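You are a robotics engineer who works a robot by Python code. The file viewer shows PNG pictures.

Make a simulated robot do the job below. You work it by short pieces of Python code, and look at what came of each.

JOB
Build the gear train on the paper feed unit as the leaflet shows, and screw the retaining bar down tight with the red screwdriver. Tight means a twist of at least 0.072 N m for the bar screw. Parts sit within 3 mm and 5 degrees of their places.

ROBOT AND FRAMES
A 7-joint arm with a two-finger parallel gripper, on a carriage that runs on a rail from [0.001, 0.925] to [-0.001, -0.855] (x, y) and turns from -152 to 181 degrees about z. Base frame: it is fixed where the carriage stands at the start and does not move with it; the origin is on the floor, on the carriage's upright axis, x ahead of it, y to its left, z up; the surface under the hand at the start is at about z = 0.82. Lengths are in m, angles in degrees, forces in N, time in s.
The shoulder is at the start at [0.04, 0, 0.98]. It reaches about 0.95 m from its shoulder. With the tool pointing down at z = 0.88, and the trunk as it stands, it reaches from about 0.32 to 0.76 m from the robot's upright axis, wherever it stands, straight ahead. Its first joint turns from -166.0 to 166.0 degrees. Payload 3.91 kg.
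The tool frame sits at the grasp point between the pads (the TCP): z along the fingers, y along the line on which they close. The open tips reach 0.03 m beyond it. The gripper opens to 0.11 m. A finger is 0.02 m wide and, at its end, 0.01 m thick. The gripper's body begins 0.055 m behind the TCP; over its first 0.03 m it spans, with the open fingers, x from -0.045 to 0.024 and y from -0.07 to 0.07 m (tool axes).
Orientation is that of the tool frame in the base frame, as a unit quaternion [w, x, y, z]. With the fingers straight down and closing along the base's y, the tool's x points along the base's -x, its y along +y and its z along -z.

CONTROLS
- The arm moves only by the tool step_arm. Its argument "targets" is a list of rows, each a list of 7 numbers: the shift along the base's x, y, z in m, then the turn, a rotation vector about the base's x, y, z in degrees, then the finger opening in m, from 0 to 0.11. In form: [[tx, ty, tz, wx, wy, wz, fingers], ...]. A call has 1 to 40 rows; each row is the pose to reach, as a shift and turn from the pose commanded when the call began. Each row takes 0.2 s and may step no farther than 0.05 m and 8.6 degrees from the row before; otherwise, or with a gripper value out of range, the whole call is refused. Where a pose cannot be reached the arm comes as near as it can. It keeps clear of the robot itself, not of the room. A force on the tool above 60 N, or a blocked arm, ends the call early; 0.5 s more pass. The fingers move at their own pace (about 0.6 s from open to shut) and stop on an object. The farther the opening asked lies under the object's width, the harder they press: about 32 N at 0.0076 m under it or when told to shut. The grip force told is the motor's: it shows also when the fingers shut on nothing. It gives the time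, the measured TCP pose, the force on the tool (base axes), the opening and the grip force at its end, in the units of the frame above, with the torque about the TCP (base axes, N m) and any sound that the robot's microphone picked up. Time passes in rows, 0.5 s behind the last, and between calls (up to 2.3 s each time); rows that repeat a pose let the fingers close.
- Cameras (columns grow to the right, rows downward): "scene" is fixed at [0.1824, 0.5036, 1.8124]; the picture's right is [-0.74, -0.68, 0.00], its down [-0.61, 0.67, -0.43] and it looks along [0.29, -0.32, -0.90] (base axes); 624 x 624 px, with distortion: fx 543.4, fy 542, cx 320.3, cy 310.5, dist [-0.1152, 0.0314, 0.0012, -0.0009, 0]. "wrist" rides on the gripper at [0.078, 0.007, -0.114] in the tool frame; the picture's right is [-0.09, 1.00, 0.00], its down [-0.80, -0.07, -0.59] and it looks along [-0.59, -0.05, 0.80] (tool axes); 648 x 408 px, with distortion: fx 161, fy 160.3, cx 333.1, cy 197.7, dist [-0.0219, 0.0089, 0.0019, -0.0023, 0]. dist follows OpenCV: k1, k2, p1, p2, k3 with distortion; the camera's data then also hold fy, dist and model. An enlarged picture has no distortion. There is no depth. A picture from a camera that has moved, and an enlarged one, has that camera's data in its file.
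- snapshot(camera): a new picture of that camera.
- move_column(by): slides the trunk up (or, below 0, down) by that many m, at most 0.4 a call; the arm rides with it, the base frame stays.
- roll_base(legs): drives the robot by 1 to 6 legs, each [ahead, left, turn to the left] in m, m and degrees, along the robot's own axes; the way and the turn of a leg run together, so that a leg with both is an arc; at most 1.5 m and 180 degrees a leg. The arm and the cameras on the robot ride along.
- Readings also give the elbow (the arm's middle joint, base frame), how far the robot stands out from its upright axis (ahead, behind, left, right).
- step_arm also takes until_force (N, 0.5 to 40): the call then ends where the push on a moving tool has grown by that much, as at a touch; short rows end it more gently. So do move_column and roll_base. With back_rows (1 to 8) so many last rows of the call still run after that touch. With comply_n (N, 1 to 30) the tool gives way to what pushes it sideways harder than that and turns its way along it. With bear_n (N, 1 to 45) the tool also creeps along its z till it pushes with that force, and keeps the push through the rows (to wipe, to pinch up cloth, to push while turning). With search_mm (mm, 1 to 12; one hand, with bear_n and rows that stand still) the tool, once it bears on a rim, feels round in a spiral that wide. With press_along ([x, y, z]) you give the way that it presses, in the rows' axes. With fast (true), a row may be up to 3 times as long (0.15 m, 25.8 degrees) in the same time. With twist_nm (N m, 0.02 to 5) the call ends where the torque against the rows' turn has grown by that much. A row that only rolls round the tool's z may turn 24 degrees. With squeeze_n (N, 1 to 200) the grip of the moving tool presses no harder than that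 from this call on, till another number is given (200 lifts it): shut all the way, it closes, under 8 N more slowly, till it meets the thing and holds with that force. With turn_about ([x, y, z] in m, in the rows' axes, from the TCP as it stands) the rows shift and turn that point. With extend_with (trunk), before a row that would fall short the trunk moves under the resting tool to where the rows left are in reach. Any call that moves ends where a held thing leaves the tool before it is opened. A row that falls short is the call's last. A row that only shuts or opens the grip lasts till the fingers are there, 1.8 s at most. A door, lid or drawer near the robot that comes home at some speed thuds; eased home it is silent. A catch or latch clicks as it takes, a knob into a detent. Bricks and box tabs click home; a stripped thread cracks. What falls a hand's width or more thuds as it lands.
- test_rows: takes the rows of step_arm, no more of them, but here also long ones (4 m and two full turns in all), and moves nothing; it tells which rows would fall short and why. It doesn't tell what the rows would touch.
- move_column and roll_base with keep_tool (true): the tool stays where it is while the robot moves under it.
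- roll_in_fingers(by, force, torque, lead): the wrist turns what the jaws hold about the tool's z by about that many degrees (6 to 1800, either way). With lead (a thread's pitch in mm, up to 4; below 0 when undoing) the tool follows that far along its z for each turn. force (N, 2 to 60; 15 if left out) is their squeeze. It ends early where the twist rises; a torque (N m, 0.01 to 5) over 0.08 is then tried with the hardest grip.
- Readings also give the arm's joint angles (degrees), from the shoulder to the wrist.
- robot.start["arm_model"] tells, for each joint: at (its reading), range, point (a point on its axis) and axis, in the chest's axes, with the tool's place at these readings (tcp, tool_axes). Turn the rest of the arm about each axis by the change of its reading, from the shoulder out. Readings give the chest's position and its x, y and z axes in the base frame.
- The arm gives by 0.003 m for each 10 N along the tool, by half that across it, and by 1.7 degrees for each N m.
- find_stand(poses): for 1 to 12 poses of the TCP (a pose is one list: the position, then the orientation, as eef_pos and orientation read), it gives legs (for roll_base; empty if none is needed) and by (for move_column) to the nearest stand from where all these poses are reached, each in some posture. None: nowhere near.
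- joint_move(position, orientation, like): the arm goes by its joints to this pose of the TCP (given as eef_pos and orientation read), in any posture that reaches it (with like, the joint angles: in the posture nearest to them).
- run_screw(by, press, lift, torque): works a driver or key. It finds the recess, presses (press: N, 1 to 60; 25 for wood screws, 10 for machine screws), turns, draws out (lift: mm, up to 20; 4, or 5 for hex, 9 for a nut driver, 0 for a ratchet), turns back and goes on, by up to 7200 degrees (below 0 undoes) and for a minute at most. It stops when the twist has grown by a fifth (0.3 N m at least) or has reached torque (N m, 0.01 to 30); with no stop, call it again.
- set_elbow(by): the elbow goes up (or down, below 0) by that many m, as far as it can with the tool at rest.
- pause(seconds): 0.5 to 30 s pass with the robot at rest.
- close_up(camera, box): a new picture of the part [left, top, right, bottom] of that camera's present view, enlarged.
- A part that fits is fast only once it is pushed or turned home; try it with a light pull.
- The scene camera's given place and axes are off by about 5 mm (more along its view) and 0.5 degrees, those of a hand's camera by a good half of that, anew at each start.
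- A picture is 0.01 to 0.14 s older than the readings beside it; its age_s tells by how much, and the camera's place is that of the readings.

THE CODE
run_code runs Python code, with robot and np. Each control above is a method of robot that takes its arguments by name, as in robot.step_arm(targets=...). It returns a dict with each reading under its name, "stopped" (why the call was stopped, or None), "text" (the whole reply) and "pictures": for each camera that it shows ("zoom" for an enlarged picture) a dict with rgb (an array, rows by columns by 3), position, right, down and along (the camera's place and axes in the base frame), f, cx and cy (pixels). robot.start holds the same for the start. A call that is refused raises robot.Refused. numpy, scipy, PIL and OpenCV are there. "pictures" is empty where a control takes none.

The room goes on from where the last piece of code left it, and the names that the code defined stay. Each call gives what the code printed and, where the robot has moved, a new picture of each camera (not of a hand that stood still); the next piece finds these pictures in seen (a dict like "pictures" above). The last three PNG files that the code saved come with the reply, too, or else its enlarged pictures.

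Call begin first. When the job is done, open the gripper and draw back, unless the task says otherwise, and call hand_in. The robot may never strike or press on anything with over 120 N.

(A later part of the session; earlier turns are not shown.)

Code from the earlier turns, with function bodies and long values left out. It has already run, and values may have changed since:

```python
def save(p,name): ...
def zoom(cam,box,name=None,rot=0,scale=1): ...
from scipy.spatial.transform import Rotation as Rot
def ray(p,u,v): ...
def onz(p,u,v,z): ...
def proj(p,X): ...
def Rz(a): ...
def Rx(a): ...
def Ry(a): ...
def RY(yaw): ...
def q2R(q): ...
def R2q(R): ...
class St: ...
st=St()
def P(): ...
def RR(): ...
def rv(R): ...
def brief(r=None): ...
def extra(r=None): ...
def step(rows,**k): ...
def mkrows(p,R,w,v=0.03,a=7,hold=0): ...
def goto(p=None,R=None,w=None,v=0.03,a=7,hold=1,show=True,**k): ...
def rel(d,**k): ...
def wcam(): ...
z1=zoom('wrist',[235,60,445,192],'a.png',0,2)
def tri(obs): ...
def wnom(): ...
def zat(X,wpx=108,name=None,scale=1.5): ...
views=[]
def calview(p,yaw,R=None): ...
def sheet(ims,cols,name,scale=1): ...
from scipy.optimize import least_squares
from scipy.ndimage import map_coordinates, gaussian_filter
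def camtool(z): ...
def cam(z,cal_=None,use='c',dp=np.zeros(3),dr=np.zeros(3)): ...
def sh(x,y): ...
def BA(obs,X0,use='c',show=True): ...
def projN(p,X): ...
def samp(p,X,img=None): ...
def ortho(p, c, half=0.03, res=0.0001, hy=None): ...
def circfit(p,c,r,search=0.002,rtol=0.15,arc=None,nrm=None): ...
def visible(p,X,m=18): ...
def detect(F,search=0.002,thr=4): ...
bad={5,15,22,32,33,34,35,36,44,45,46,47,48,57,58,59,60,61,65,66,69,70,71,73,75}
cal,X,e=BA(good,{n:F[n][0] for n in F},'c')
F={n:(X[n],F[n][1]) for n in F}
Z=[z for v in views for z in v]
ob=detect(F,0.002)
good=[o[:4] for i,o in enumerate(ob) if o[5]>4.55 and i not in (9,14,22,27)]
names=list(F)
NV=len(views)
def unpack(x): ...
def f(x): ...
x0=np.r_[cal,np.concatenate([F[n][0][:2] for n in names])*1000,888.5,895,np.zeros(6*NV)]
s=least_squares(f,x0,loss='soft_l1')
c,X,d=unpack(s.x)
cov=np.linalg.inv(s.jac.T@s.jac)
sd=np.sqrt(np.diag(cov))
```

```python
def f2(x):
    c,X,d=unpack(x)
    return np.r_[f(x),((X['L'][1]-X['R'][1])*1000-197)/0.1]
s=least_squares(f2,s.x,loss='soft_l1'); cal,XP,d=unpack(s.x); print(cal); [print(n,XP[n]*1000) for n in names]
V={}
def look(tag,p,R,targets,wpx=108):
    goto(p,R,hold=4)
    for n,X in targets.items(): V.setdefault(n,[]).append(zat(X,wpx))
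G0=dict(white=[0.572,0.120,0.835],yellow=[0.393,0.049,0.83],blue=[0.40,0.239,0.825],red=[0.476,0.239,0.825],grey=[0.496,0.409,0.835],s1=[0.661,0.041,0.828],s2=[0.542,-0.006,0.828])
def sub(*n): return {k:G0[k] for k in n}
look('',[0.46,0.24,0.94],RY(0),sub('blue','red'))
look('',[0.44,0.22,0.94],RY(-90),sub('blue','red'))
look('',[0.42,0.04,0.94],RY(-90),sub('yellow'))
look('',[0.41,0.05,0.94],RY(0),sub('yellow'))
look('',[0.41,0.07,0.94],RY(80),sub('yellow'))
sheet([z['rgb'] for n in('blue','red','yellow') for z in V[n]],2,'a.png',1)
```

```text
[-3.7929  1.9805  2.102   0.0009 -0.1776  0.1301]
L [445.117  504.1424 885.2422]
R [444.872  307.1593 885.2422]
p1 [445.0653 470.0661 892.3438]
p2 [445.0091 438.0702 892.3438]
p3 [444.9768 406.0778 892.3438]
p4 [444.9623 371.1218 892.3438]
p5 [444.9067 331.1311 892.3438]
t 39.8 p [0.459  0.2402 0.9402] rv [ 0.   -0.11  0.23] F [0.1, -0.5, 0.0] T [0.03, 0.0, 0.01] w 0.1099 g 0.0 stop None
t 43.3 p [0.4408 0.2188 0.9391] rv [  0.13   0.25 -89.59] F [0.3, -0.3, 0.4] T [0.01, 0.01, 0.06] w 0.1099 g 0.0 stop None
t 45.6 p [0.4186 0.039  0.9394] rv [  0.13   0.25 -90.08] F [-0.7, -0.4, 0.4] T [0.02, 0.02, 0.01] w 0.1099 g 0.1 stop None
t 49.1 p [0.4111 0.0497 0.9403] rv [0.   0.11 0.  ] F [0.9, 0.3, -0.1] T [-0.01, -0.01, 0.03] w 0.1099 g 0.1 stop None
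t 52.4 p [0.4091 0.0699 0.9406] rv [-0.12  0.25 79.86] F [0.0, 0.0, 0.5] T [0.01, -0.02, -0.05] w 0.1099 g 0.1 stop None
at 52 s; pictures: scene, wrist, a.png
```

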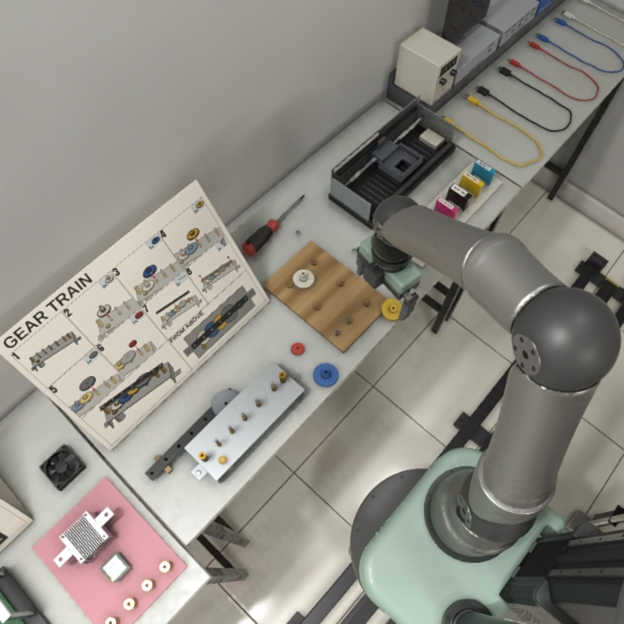

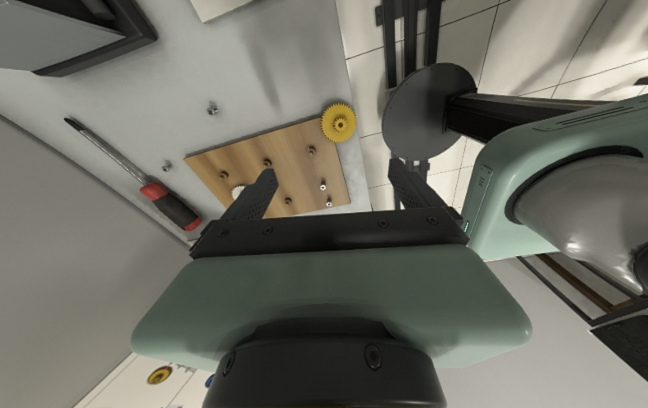

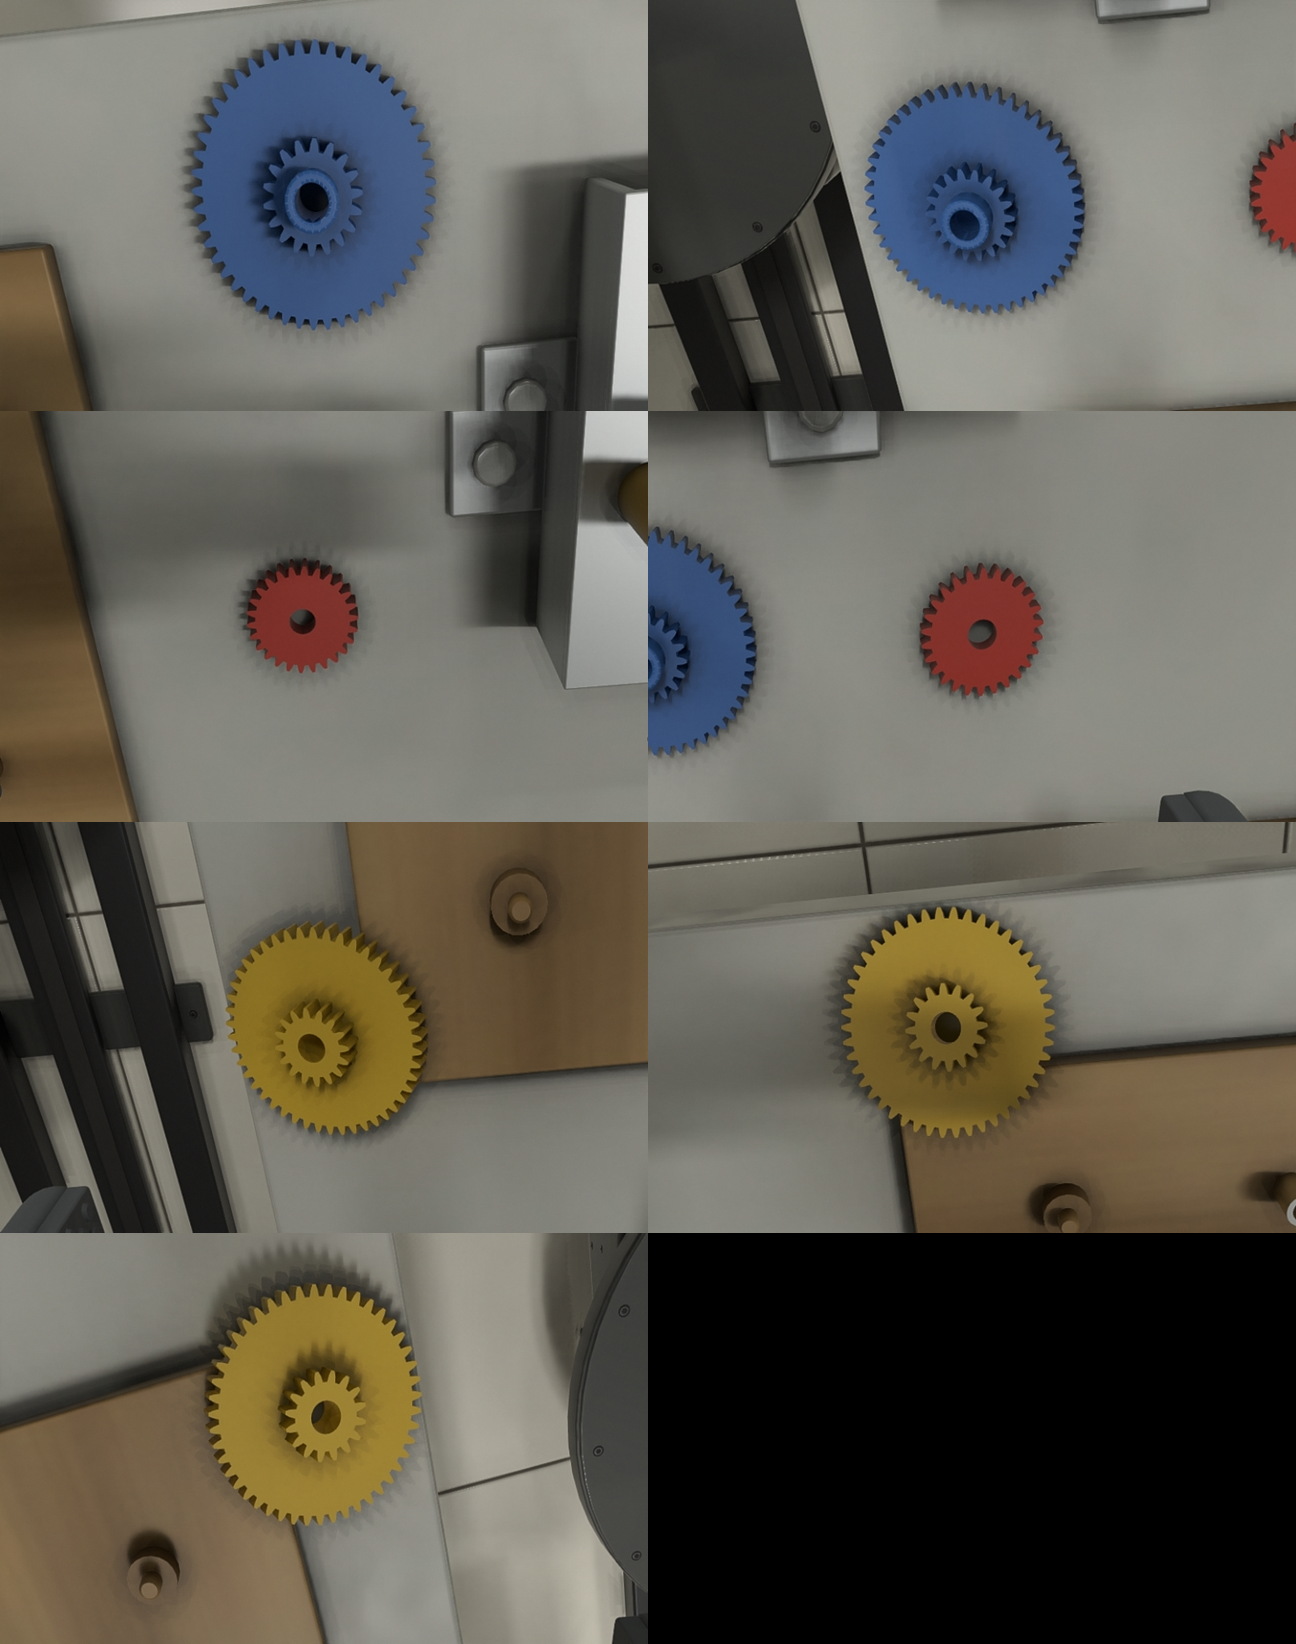

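```python
G0['sdh']=[0.703,0.115,0.835]; G0['sdt']=[0.722,-0.02,0.825]; G0['sleeve']=[0.437,0.149,0.84]
goto([0.45,0.07,0.97],RY(40))
look('',[0.48,0.13,0.95],RY(0),sub('sleeve','white'))
look('',[0.58,0.06,0.94],RY(0),sub('white','s2'))
look('',[0.67,0.04,0.95],RY(0),sub('s1','sdh','sdt'))
look('',[0.62,0.04,0.95],RY(80),sub('s1','sdh','white','s2'))
sheet([z['rgb'] for n in('white','s1','s2','sdh','sdt','sleeve') for z in V[n]],3,'a.png',0.8)
```

```text
t 54.1 p [0.4517 0.0696 0.9695] rv [-0.12  0.35 39.88] F [-0.2, -0.1, 0.5] T [-0.01, -0.02, 0.02] w 0.1099 g 0.1 stop None
t 56.1 p [0.4806 0.1297 0.9488] rv [0.   0.11 0.23] F [-0.6, 0.7, 0.4] T [0.0, 0.01, -0.02] w 0.1099 g 0.1 stop None
t 58.0 p [0.5807 0.0599 0.9396] rv [0.   0.11 0.23] F [-0.5, 0.6, 0.0] T [-0.01, 0.02, 0.02] w 0.1099 g 0.0 stop None
t 59.7 p [0.6706 0.0392 0.95  ] rv [0.   0.23 0.23] F [-0.7, -0.9, -0.4] T [0.02, -0.01, 0.06] w 0.1099 g 0.0 stop None
t 63.0 p [0.6204 0.0402 0.9499] rv [-0.12  0.   80.18] F [-0.1, 0.4, 0.0] T [0.01, 0.03, -0.02] w 0.1099 g 0.1 stop None
at 63 s; pictures: scene, wrist, a.png
```

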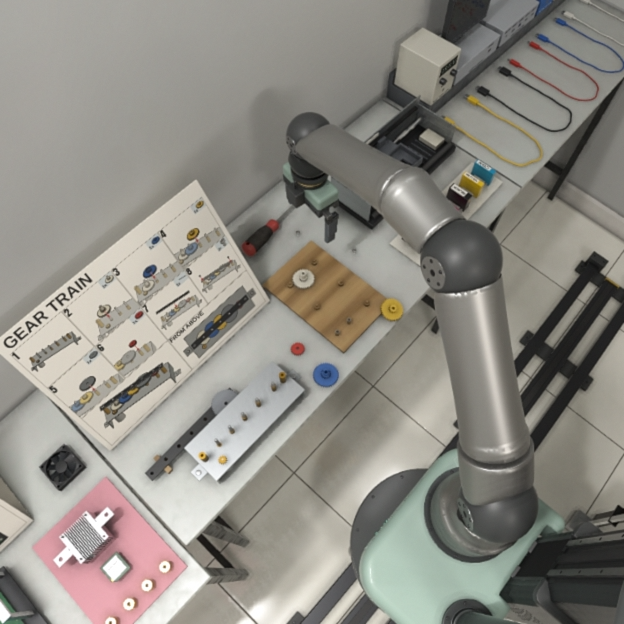

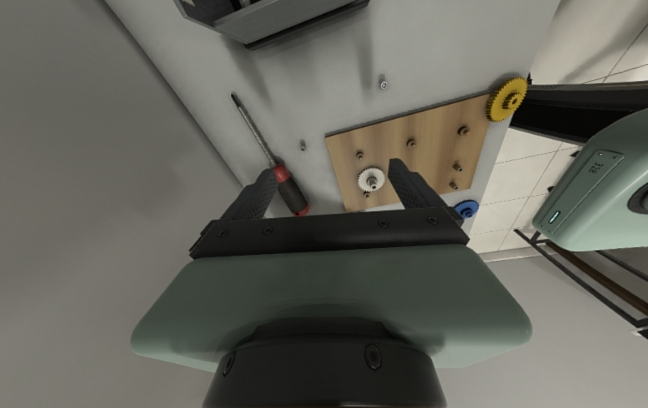

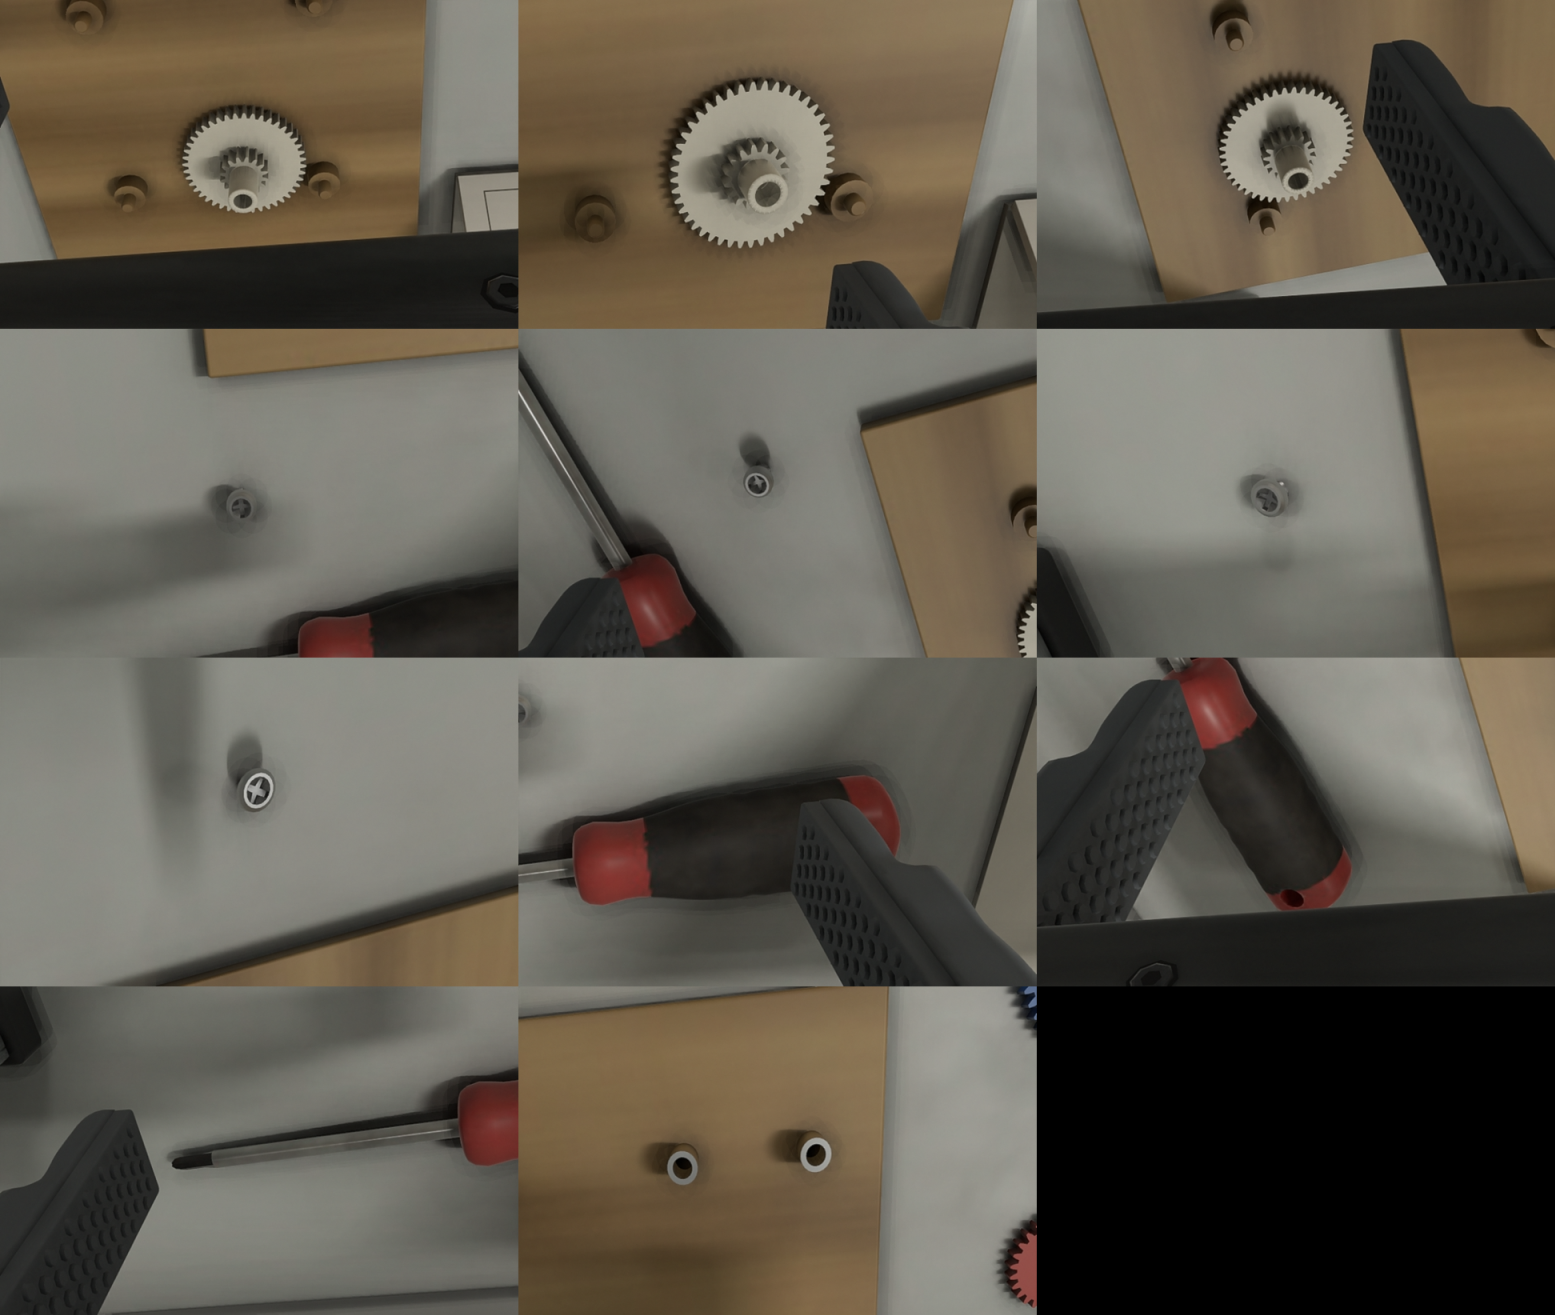

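```python
def T(x,y,s=0.8): return (x%(648*s))/s,(y%(411*s))/s
def triV(n,pts,s=0.8):
    return tri([(cam(V[n][i]),)+T(*p,s) for i,p in pts.items()])
print('white hub',triV('white',{0:(243,201),1:(767,193),2:(1297,181)}))
print('s1',triV('s1',{0:(241,508),1:(757,483)}))
print('s2',triV('s2',{0:(1267,499),1:(257,791)}))
print('boardcorner',tri([(cam(V['s1'][0]),)+T(210,376),(cam(V['s1'][1]),)+T(861,431)]))
print('blue',triV('blue',{0:(313,199),1:(964,224)},1))
print('red',triV('red',{0:(302,621),1:(982,633)},1))
print('yellow',triV('yellow',{0:(311,1048),1:(946,1027),2:(326,1416)},1))
def triC(zs,X,r,search=0.0015,rtol=0.1,it=2):
    for _ in range(it):
        o=[];rs=[]
        for z in zs:
            p=cam(z); c,rr,sc=circfit(p,X,r,search,rtol); o.append((p,*projN(p,c))); rs.append((round(rr*1000,2),round(sc,1)))
        X,e=tri(o)
    return X,e,rs
```

```text
white hub (array([0.5737, 0.1144, 0.8543]), [0.32, 0.29, 0.13])
s1 (array([0.6643, 0.0367, 0.8293]), [0.53, 0.53])
s2 (array([ 0.5422, -0.0114,  0.8327]), [0.01, 0.01])
boardcorner (array([0.6293, 0.0316, 0.8238]), [0.43, 0.43])
blue (array([0.4007, 0.238 , 0.8378]), [0.37, 0.37])
red (array([0.4783, 0.2344, 0.8236]), [0.27, 0.27])
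yellow (array([0.3918, 0.0452, 0.8363]), [0.23, 0.19, 0.19])
at 63 s; pictures: none, as the robot has not moved
```

```python
ims=[ortho(cam(z),[0.5737,0.1144,0.833],0.03,0.000125) for z in V['white']]+[ortho(cam(z),[0.4007,0.238,0.826],0.03,0.000125) for z in V['blue']]+[ortho(cam(V['red'][1]),[0.4783,0.2344,0.826],0.03,0.000125)]+[ortho(cam(z),[0.3918,0.0452,0.829],0.03,0.000125) for z in V['yellow']]
sheet(ims,3,'a.png')
```

```text
at 63 s; pictures: a.png
```

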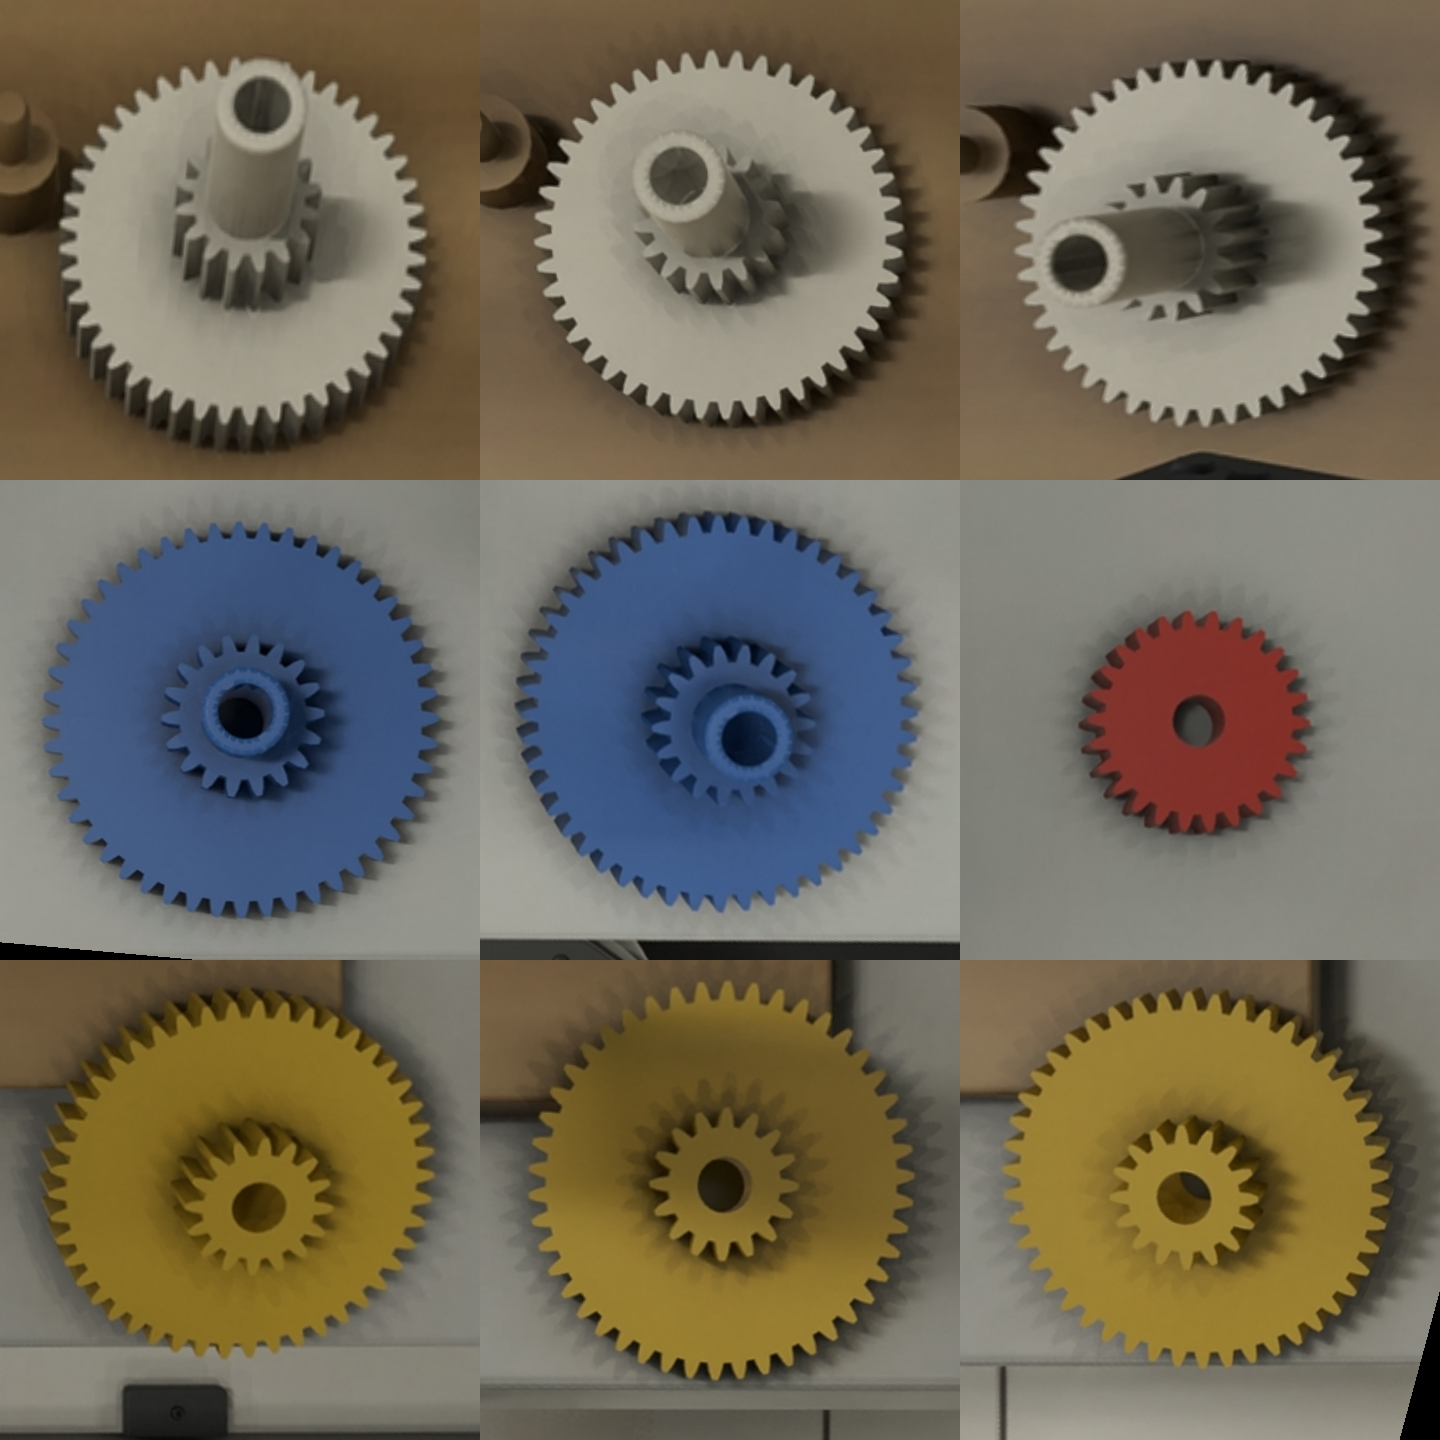

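```python
st.res=[]
def step(rows,**k):
    rows=[[float(x) for x in row] for row in rows]
    r=robot.step_arm(targets=rows,**k); st.r=r; st.w=rows[-1][6]
    A=np.array(rows); d=A[-1,:3]; rot=np.abs(A[:,3:6]).max()>0.05
    if any(x in k for x in('bear_n','comply_n','turn_about')):
        st.cp=P(); st.cR=RR(); st.res=[]
    elif r['stopped']:
        if rot or np.linalg.norm(d)<1e-6: st.cp=P(); st.cR=RR()
        else:
            u=d/np.linalg.norm(d); st.cp=st.cp+u*((P()-st.cp)@u)
        st.res=[]
    else:
        st.cp=st.cp+d; st.cR=Rot.from_rotvec(A[-1,3:6],degrees=True).as_matrix()@st.cR
        if np.linalg.norm(r['force'])<2.5+getattr(st,'load',0):
            st.res.append(np.r_[(P()-st.cp)*1000,rv(RR()@st.cR.T)])
    return r
def resid():
    a=np.array(st.res); print('resid n',len(a),np.round(a.mean(0),2),'sd',np.round(a.std(0),2)); return a.mean(0)
def sync():
    m=resid(); st.cp=st.cp+m[:3]*1e-3; st.cR=Rot.from_rotvec(m[3:],degrees=True).as_matrix()@st.cR; st.res=[x-m for x in st.res]
def tool(v): return st.cp+st.cR@np.array(v,float)
def totool(z,X): return z['cR'].T@(np.array(X)-z['cp'])
goto([0.58,0.08,0.96],RY(0))
goto([0.5737,0.1144,0.915],RY(0),w=0.0,hold=6)
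zc=zat(tool([0,0,0.028]),108,'a.png',2)
goto(w=0.026,hold=6)
zo=zat(tool([0,0,0.028]),108,'b.png',2)
V['white'].append(zat([0.5737,0.1144,0.845],108,'c.png',1.5))
print(triC(V['white'],[0.5737,0.1144,0.8543],0.0033,0.001))
```

```text
t 65.9 p [0.5808 0.0792 0.9596] rv [ 0.   -0.11  0.  ] F [1.1, 0.2, 0.1] T [0.02, 0.03, 0.0] w 0.1099 g 0.1 stop None
t 67.6 p [0.5737 0.1132 0.9154] rv [ 0.   -0.11  0.  ] F [0.8, -0.1, -0.3] T [-0.03, 0.0, 0.01] w 0.0 g 23.4 stop None
t 69.4 p [0.5737 0.1132 0.9154] rv [ 0.   -0.11  0.  ] F [-0.3, 0.6, 0.1] T [0.01, 0.0, -0.01] w 0.0259 g 0.0 stop None
(array([0.5737, 0.1147, 0.8542]), [0.67, 0.59, 0.35, 0.85], [(np.float64(3.23), np.float64(10.9)), (np.float64(3.3), np.float64(10.4)), (np.float64(3.26), np.float64(11.4)), (np.float64(3.11), np.float64(1.2))])
at 69 s; pictures: scene, wrist, a.png, b.png, c.png
```

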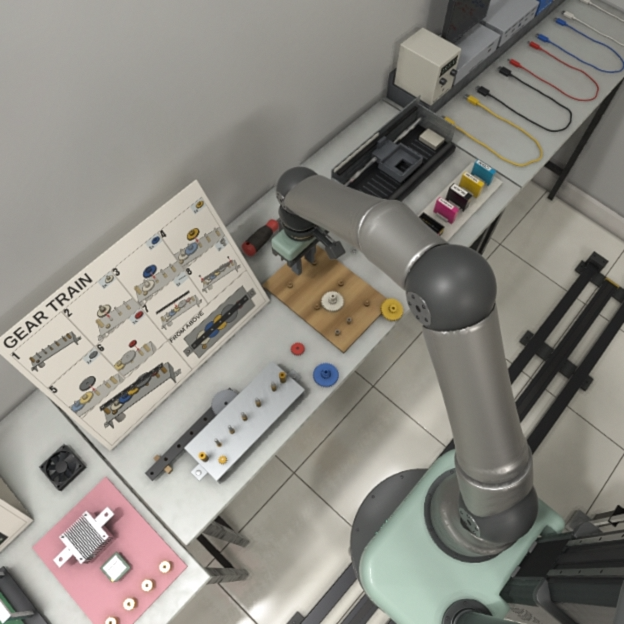

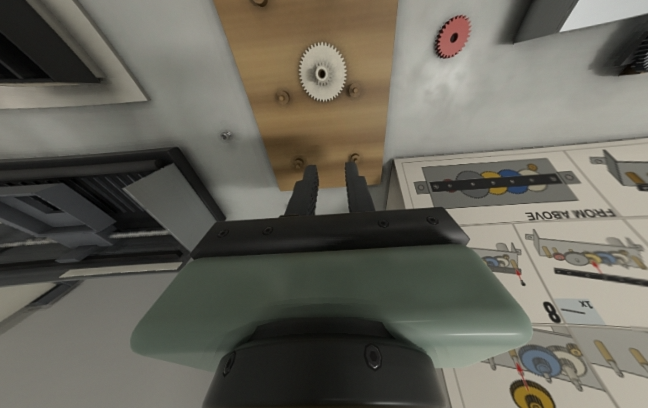

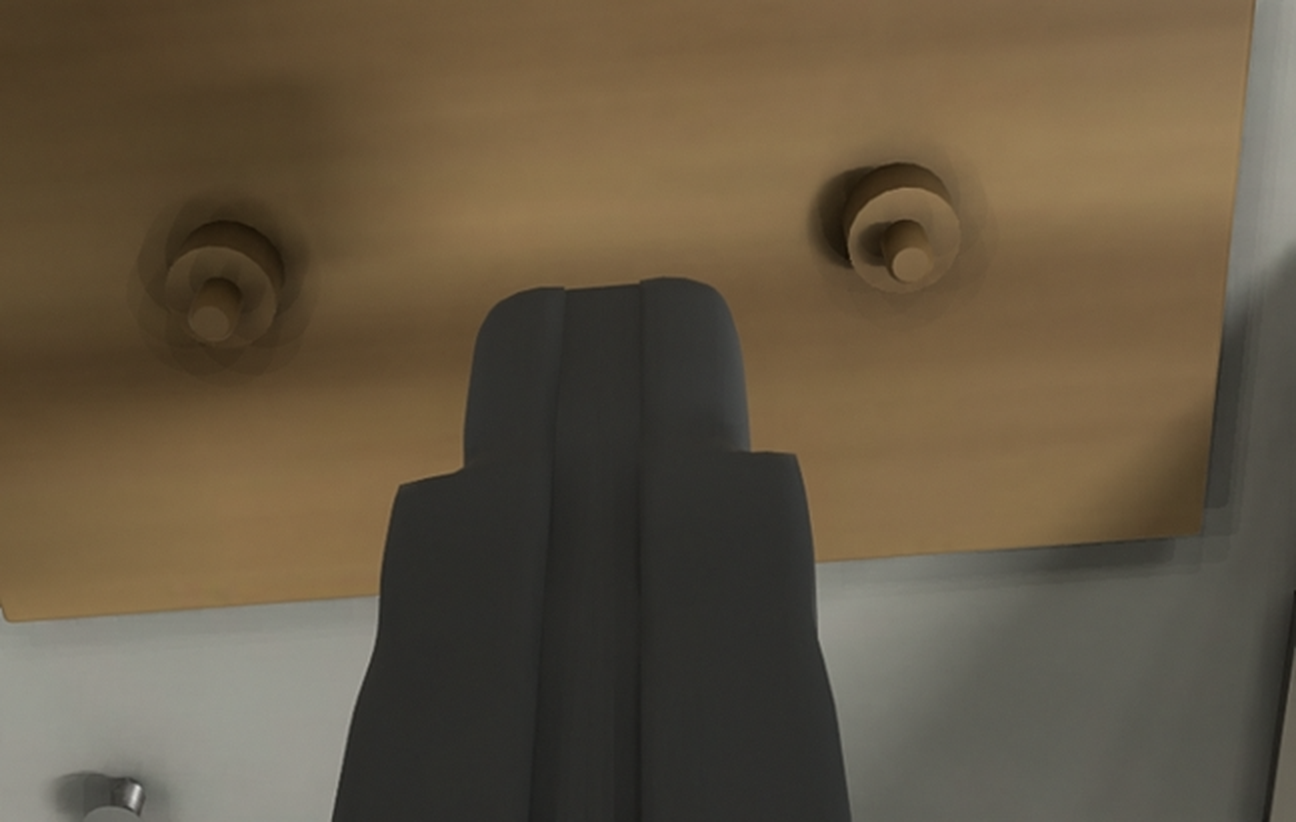

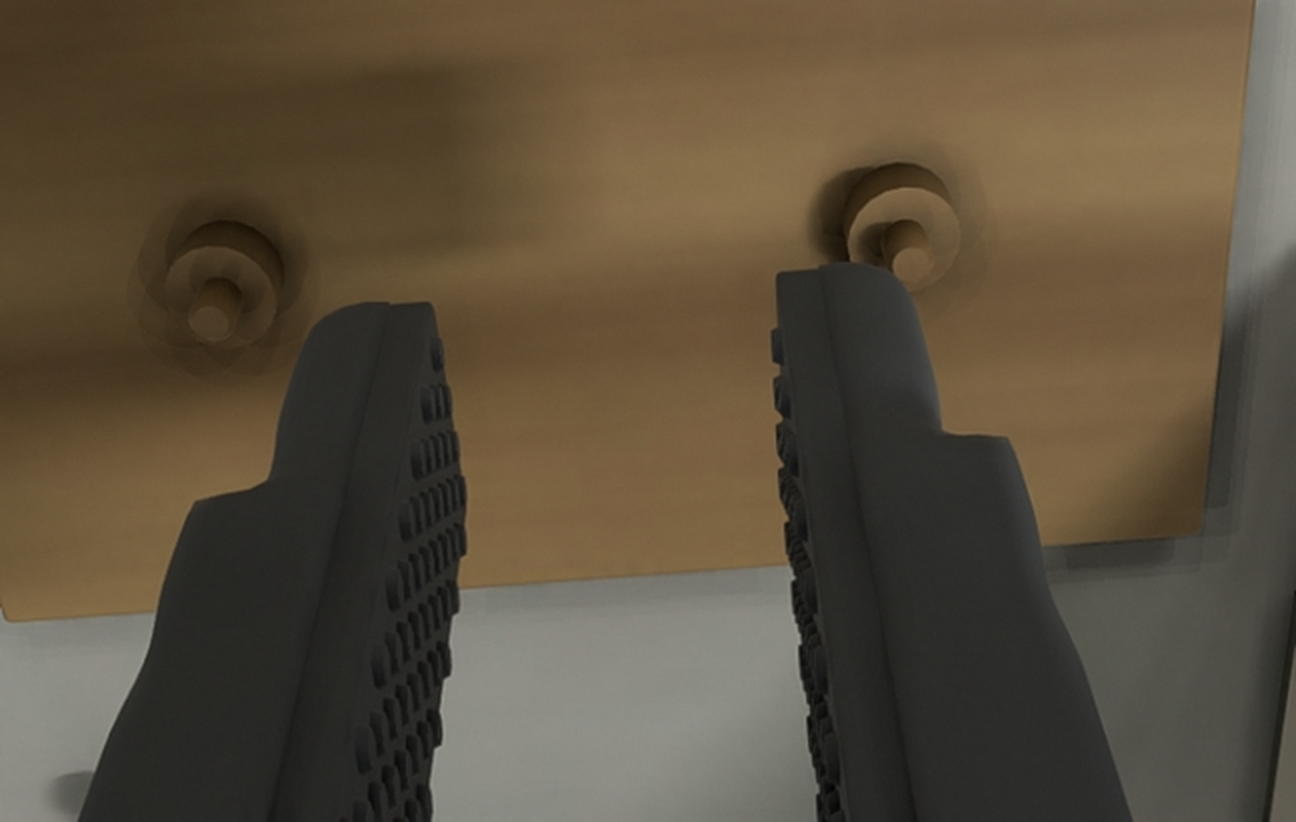

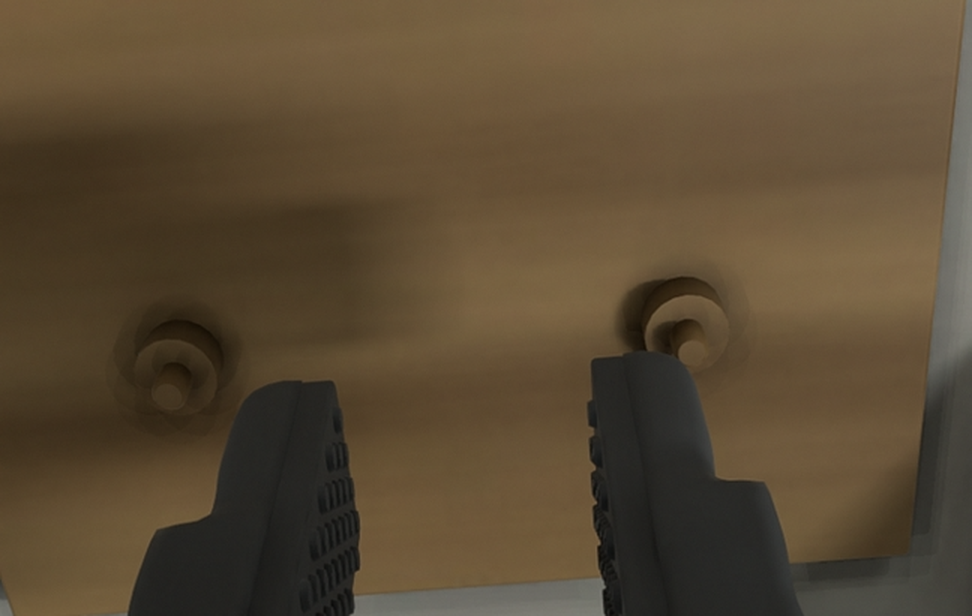

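```python
print(st.r['text'])
V['white']=[]
goto([0.56,0.115,0.93],RY(0),hold=4)
wc=wcam(); print(onz(cam({**wc,'cp':st.cp,'cR':st.cR}),322,73,0.85))
G0['white']=[0.50,0.113,0.84]
V['white'].append(zat(G0['white'],108,'a.png',1))
look('',[0.50,0.113,0.925],RY(0),sub('white'))
look('',[0.50,0.113,0.925],RY(70),sub('white'))
extra()
sheet([z['rgb'] for z in V['white']],2,'a.png')
zoom('scene',[130,180,430,490],'b.png',0,1.5)
```

```text
time: 69.4
eef_pos: [0.5737, 0.1132, 0.9154]
orientation: [0.001, 0.0, 1.0, 0.0]
force: [-0.3, 0.6, 0.1]
mean force: [0.13, 0.04, 0.18]
wrist_torque: [0.01, 0.0, -0.01]
width: 0.0259
grip_force: 0.0
joint angles: [16.7, 31.4, 2.0, 91.5, -1.2, 57.0, -14.3]
elbow: [0.2613, 0.1941, 1.2832]
joints allow a turn about the tool's z of: [230.0, -200.0]
trunk travel left (down, up): [-0.425, 0.165]
robot x, y, heading: [0.001, 0.2568, 0.4]
stands out: [0.625, 0.209, 0.878, 1.323]
chest position: [-0.0005, 0.258, 0.98]
chest axes: [[1.0, 0.0016, 0.0], [-0.0016, 1.0, 0.0], [0.0, 0.0, 1.0]]
t 70.5 p [0.5603 0.1147 0.9298] rv [ 0.   -0.11  0.  ] F [0.2, 0.3, -0.1] T [-0.01, -0.01, 0.0] w 0.0259 g 0.1 stop None
[0.4794 0.1135 0.85  ]
t 72.0 p [0.5001 0.1117 0.9251] rv [ 0.   -0.11  0.  ] F [-0.5, -0.5, 0.1] T [0.02, -0.02, 0.01] w 0.0259 g 0.2 stop None
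t 74.9 p [0.5005 0.1124 0.9247] rv [ 0.12  0.   70.21] F [0.1, -0.6, -0.1] T [0.01, 0.0, 0.02] w 0.0259 g 0.1 stop None
  | mean force: [-0.03, 0.06, -0.06]
  | joint angles: [29.8, 22.2, 15.0, 105.9, -7.1, 52.8, -81.7]
  | joints allow a turn about the tool's z of: [310.0, -140.0]
at 75 s; pictures: scene, wrist, a.png, b.png
```

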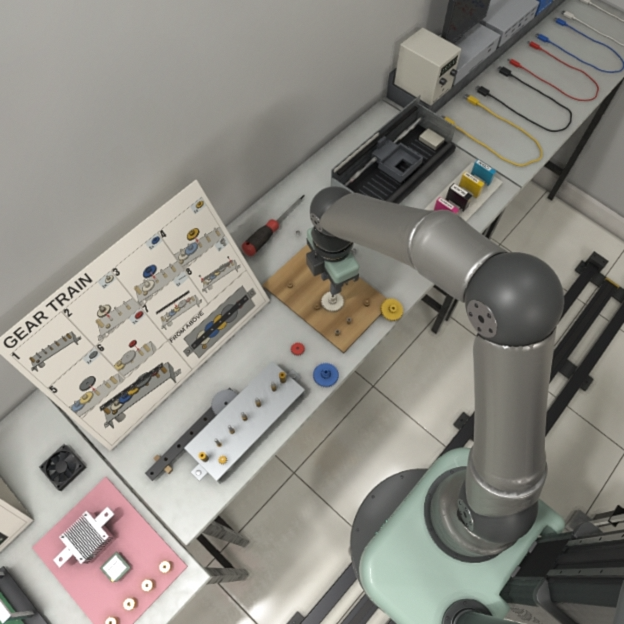

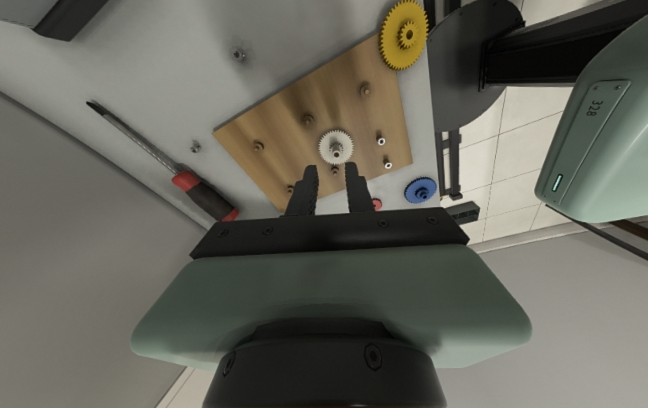

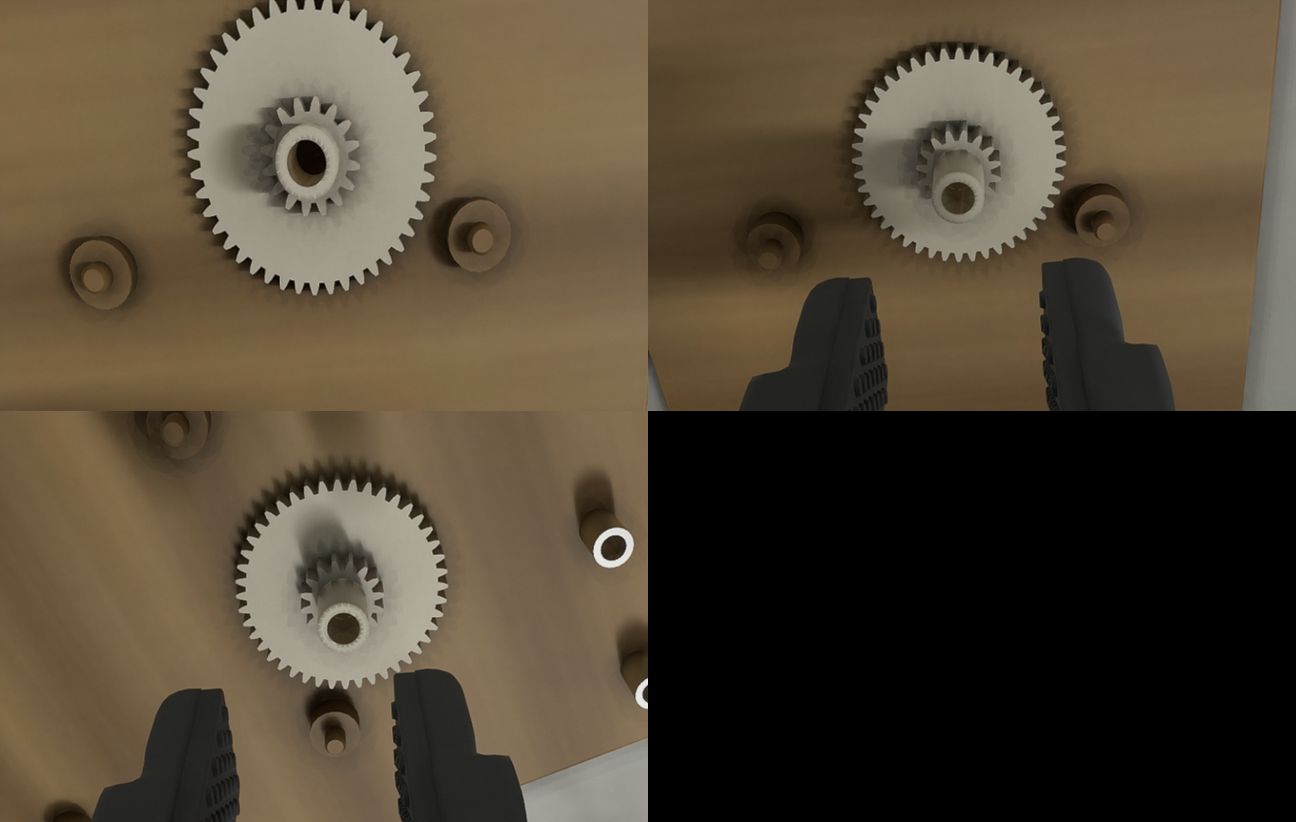

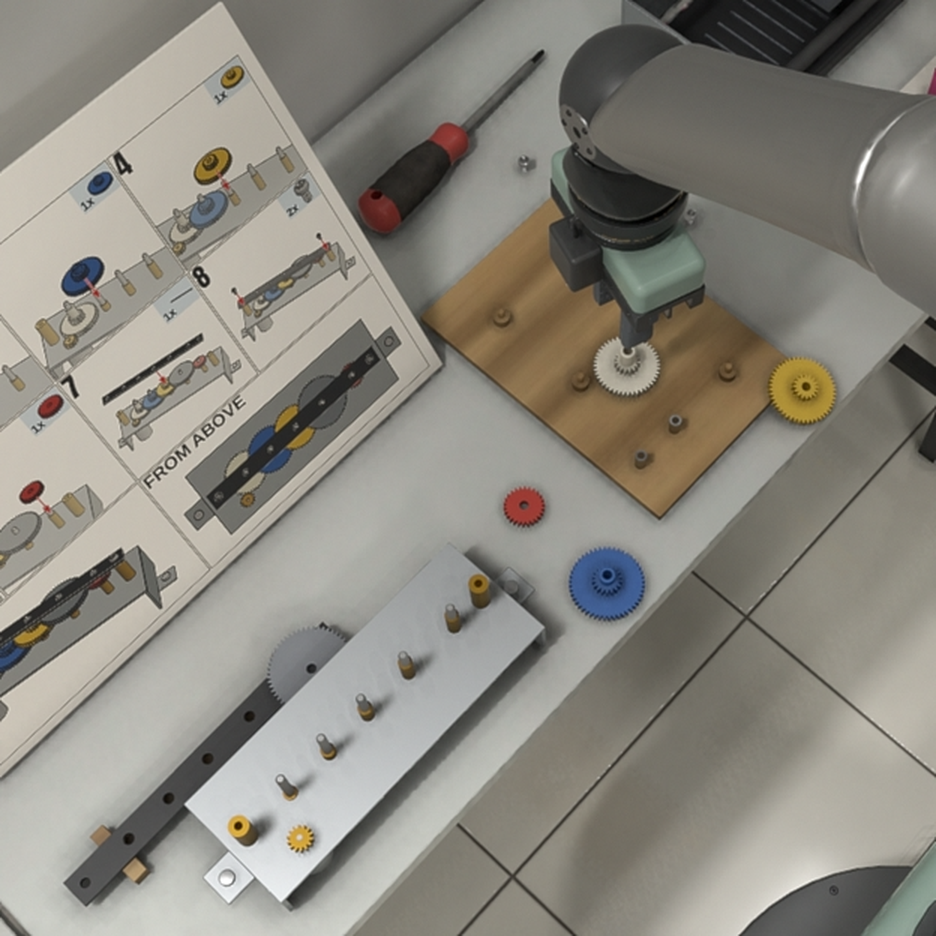

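```python
Xw,e=triV('white',{0:(307,162),1:(958,198),2:(344,628)},1); print(Xw,e)
Xw,e,rs=triC(V['white'],Xw,0.0032,0.001); print(Xw,e,rs)
def tcam(z,dy=0):  # camera in the tool frame
    q=dict(z); q['cp']=np.array([0,dy,0.]); q['cR']=np.eye(3); return cam(q)
print('left near',tri([(tcam(z1,0.042),237/2,679/2),(tcam(zo),431/2,303/2)]))
print('left far',tri([(tcam(z1,0.042),272/2,778/2),(tcam(zo),464/2,478/2)]))
print('right near',tri([(tcam(z1,-0.042),946/2,619/2),(tcam(zo),778/2,272/2)]))
def teeth(p,c,N,dr=0.0,arc=None,img=None):
    # phase (deg, base z) of a tooth centre, and strength
    th=np.radians(np.arange(0,360,0.25) if arc is None else np.arange(arc[0],arc[1],0.25))
    U=np.c_[np.cos(th),np.sin(th),0*th]; c=np.array(c,float)
    ref=np.nanmedian(samp(p,c+(N/2-2.2)*1e-3*U),0)
    s=np.linalg.norm(samp(p,c+(N/2+dr)*1e-3*U)-ref,axis=1); m=np.isfinite(s)
    s=-(s[m]-s[m].mean()); a=(s*np.exp(1j*N*th[m])).mean()
    return np.degrees(np.angle(a))/N%(360/N),abs(a)
def gearfit(p,c,N,search=0.0015,arc=None,tilt=None,free_r=True):
    # fit centre, radius scale and phase of a toothed outline on a level plane
    img=gaussian_filter(p['rgb'].astype(float),(0.7,0.7,0)); c=np.array(c,float)
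    # outline samples for one tooth: (radius offset, angular offset in mm on pitch circle, normal)
    pts=[(1.0,0,(1,0)),(0.5,0.55,(0.4,0.92)),(0.5,-0.55,(0.4,-0.92)),(-0.2,0.8,(0.3,0.95)),(-0.2,-0.8,(0.3,-0.95)),(-1.25,np.pi/2,(1,0))]
    ks=np.arange(N)
    def outline(x):
        out=[];nn=[]
        for ro,t,nr in pts:
            a=np.radians(x[2])+ks*2*np.pi/N+t/(N/2)
            if arc is not None: a=a[((np.degrees(ks*2*np.pi/N)+ph0-arc[0])%360)<(arc[1]-arc[0])]
            U=np.c_[np.cos(a),np.sin(a),0*a]; W=np.c_[-np.sin(a),np.cos(a),0*a]
            out.append((N/2+ro)*1e-3*U*x[3]); nn.append(nr[0]*U+nr[1]*W)
        out=np.vstack(out);nn=np.vstack(nn)
        if tilt is not None: out=out@tilt.T; nn=nn@tilt.T
        return c+np.r_[x[:2]*1e-3,0]+out,nn
    def sc(x):
        X,n=outline(x); a=samp(p,X-n*0.00022,img); b=samp(p,X+n*0.00022,img)
        return -np.nanmean(np.sqrt(np.linalg.norm(a-b,axis=1)))
    best=None; ph0=0
    g=np.arange(-search*1e3,search*1e3+1e-6,0.3)
    for ph in np.arange(0,360/N,360/N/8):
        for dx in g:
            for dy in g:
                x=np.array([dx,dy,ph,1.]); v=sc(x)
                if best is None or v<best[0]: best=(v,x)
    from scipy.optimize import minimize
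    x=best[1]; I=np.diag([.2,.2,360/N/10,0.006 if free_r else 1e-9])
    o=minimize(sc,x,method='Nelder-Mead',options=dict(initial_simplex=np.vstack([x,x+I]),xatol=1e-3,fatol=1e-3))
    x=o.x; return c+np.r_[x[:2]*1e-3,0],x[2]%(360/N),x[3],-o.fun
for z in V['white']:
    print(gearfit(cam(z),[Xw[0],Xw[1],0.834],44), gearfit(cam(z),[Xw[0],Xw[1],0.840],16,0.001))
```

```text
[0.4938 0.1129 0.8549] [0.32, 0.41, 0.22]
[0.4939 0.1128 0.8549] [0.34, 0.49, 0.28] [(np.float64(3.27), np.float64(12.3)), (np.float64(3.25), np.float64(9.3)), (np.float64(3.25), np.float64(11.5))]
left near (array([ 0.0095, -0.0139,  0.0296]), [0.12, 0.12])
left far (array([-0.0079, -0.0136,  0.0297]), [1.23, 1.23])
right near (array([0.0095, 0.0139, 0.03  ]), [0.14, 0.14])
(array([0.4941, 0.1129, 0.834 ]), np.float64(2.394669460798855), np.float64(0.9956649051828454), np.float64(12.747472843833146)) (array([0.4942, 0.1129, 0.84  ]), np.float64(9.153712379858113), np.float64(0.9919974292219165), np.float64(8.282288896596746))
(array([0.4934, 0.1125, 0.834 ]), np.float64(2.4132724680853563), np.float64(0.9940996625785514), np.float64(10.82248956836088)) (array([0.4938, 0.1124, 0.84  ]), np.float64(8.926757677510887), np.float64(0.9937140062447181), np.float64(6.354265471293356))
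(array([0.4939, 0.113 , 0.834 ]), np.float64(2.3010794026570487), np.float64(0.9958689376625116), np.float64(11.508402728503091)) (array([0.4941, 0.1133, 0.84  ]), np.float64(8.768454000220174), np.float64(0.9955048357212757), np.float64(6.55110800411575))
at 75 s; pictures: none, as the robot has not moved
```

```python
PIN={n:np.array([0.44505-(0.5041-y)*0.0008,y,z]) for n,y,z in [('L',.5041,.8852),('p1',.4701,.8923),('p2',.4381,.8923),('p3',.4061,.8923),('p4',.3711,.8923),('p5',.3311,.8923),('R',.3071,.8852)]}
def camk(k): return cam(Z[k],None,'c',d[k//3,:3]*1e-3,d[k//3,3:])
th=np.linspace(0,2*np.pi,72,endpoint=False); U=np.c_[np.cos(th),np.sin(th),0*th]
for n in ['p1','p2','p3','p4','p5']:
    zs=np.arange(0.852,0.886,0.00025); tot=np.zeros(len(zs))
    for k in range(30):
        p=camk(k)
        if not visible(p,np.r_[PIN[n][:2],0.87],40): continue
        im=p['rgb'].astype(float); yel=((im[...,0]+im[...,1])/2-im[...,2])[...,None]
        for i,zz in enumerate(zs):
            c=np.r_[PIN[n][:2],zz]; tot[i]+=np.nanmean(samp(p,c+0.0036*U,yel))
    print(n,zs[tot.argmax()])
print('motor shaft',tri([(camk(27),102,270),(camk(12),436,111),(camk(21),(835-777.6)/.4,(537-493.2)/.4)]))
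print('plate corner',tri([(camk(27),426,44),(camk(12),178,224)]))
for k in (27,12,21,24): 
    print(gearfit(camk(k),[0.4228,0.4887,0.864],14,0.002))
```

```text
p1 0.8572499999999994
p2 0.8639999999999987
p3 0.8704999999999979
p4 0.8774999999999972
p5 0.8772499999999972
motor shaft (array([0.4151, 0.4818, 0.8792]), [10.34, 7.71, 3.62])
plate corner (array([0.4765, 0.5121, 0.8654]), [8.06, 8.06])
(array([0.4212, 0.4868, 0.864 ]), np.float64(6.272703840173463), np.float64(0.9932221337704186), np.float64(4.732248060052849))
(array([0.4204, 0.4865, 0.864 ]), np.float64(20.357318962301626), np.float64(1.0345006097601708), np.float64(3.8596007480636767))
(array([0.4207, 0.4866, 0.864 ]), np.float64(5.642344941501377), np.float64(1.01249247334502), np.float64(3.981563285807252))
(array([0.4207, 0.4867, 0.864 ]), np.float64(19.388479454070954), np.float64(0.9919200699066271), np.float64(3.689380431094302))
at 75 s; pictures: none, as the robot has not moved
```

```python
ims=[ortho(camk(k),[0.43,0.483,0.863],0.025,0.0001) for k in (27,12,21,24)]
sheet(ims,2,'a.png')
for k in (27,12,21,24): 
    print(gearfit(camk(k),[0.4213,0.487,0.863],14,0.003))
```

```text
(array([0.42  , 0.4846, 0.863 ]), np.float64(12.515125051804244), np.float64(0.9962296061811433), np.float64(9.190623857776634))
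(array([0.4199, 0.4848, 0.863 ]), np.float64(12.793969434365842), np.float64(0.9899036073030845), np.float64(10.84946686902071))
(array([0.42  , 0.4847, 0.863 ]), np.float64(12.806704986156536), np.float64(0.9904479729600384), np.float64(12.388278817649232))
(array([0.4201, 0.4847, 0.863 ]), np.float64(12.758680890966374), np.float64(0.9899320332352599), np.float64(11.175180070719332))
at 75 s; pictures: a.png
```

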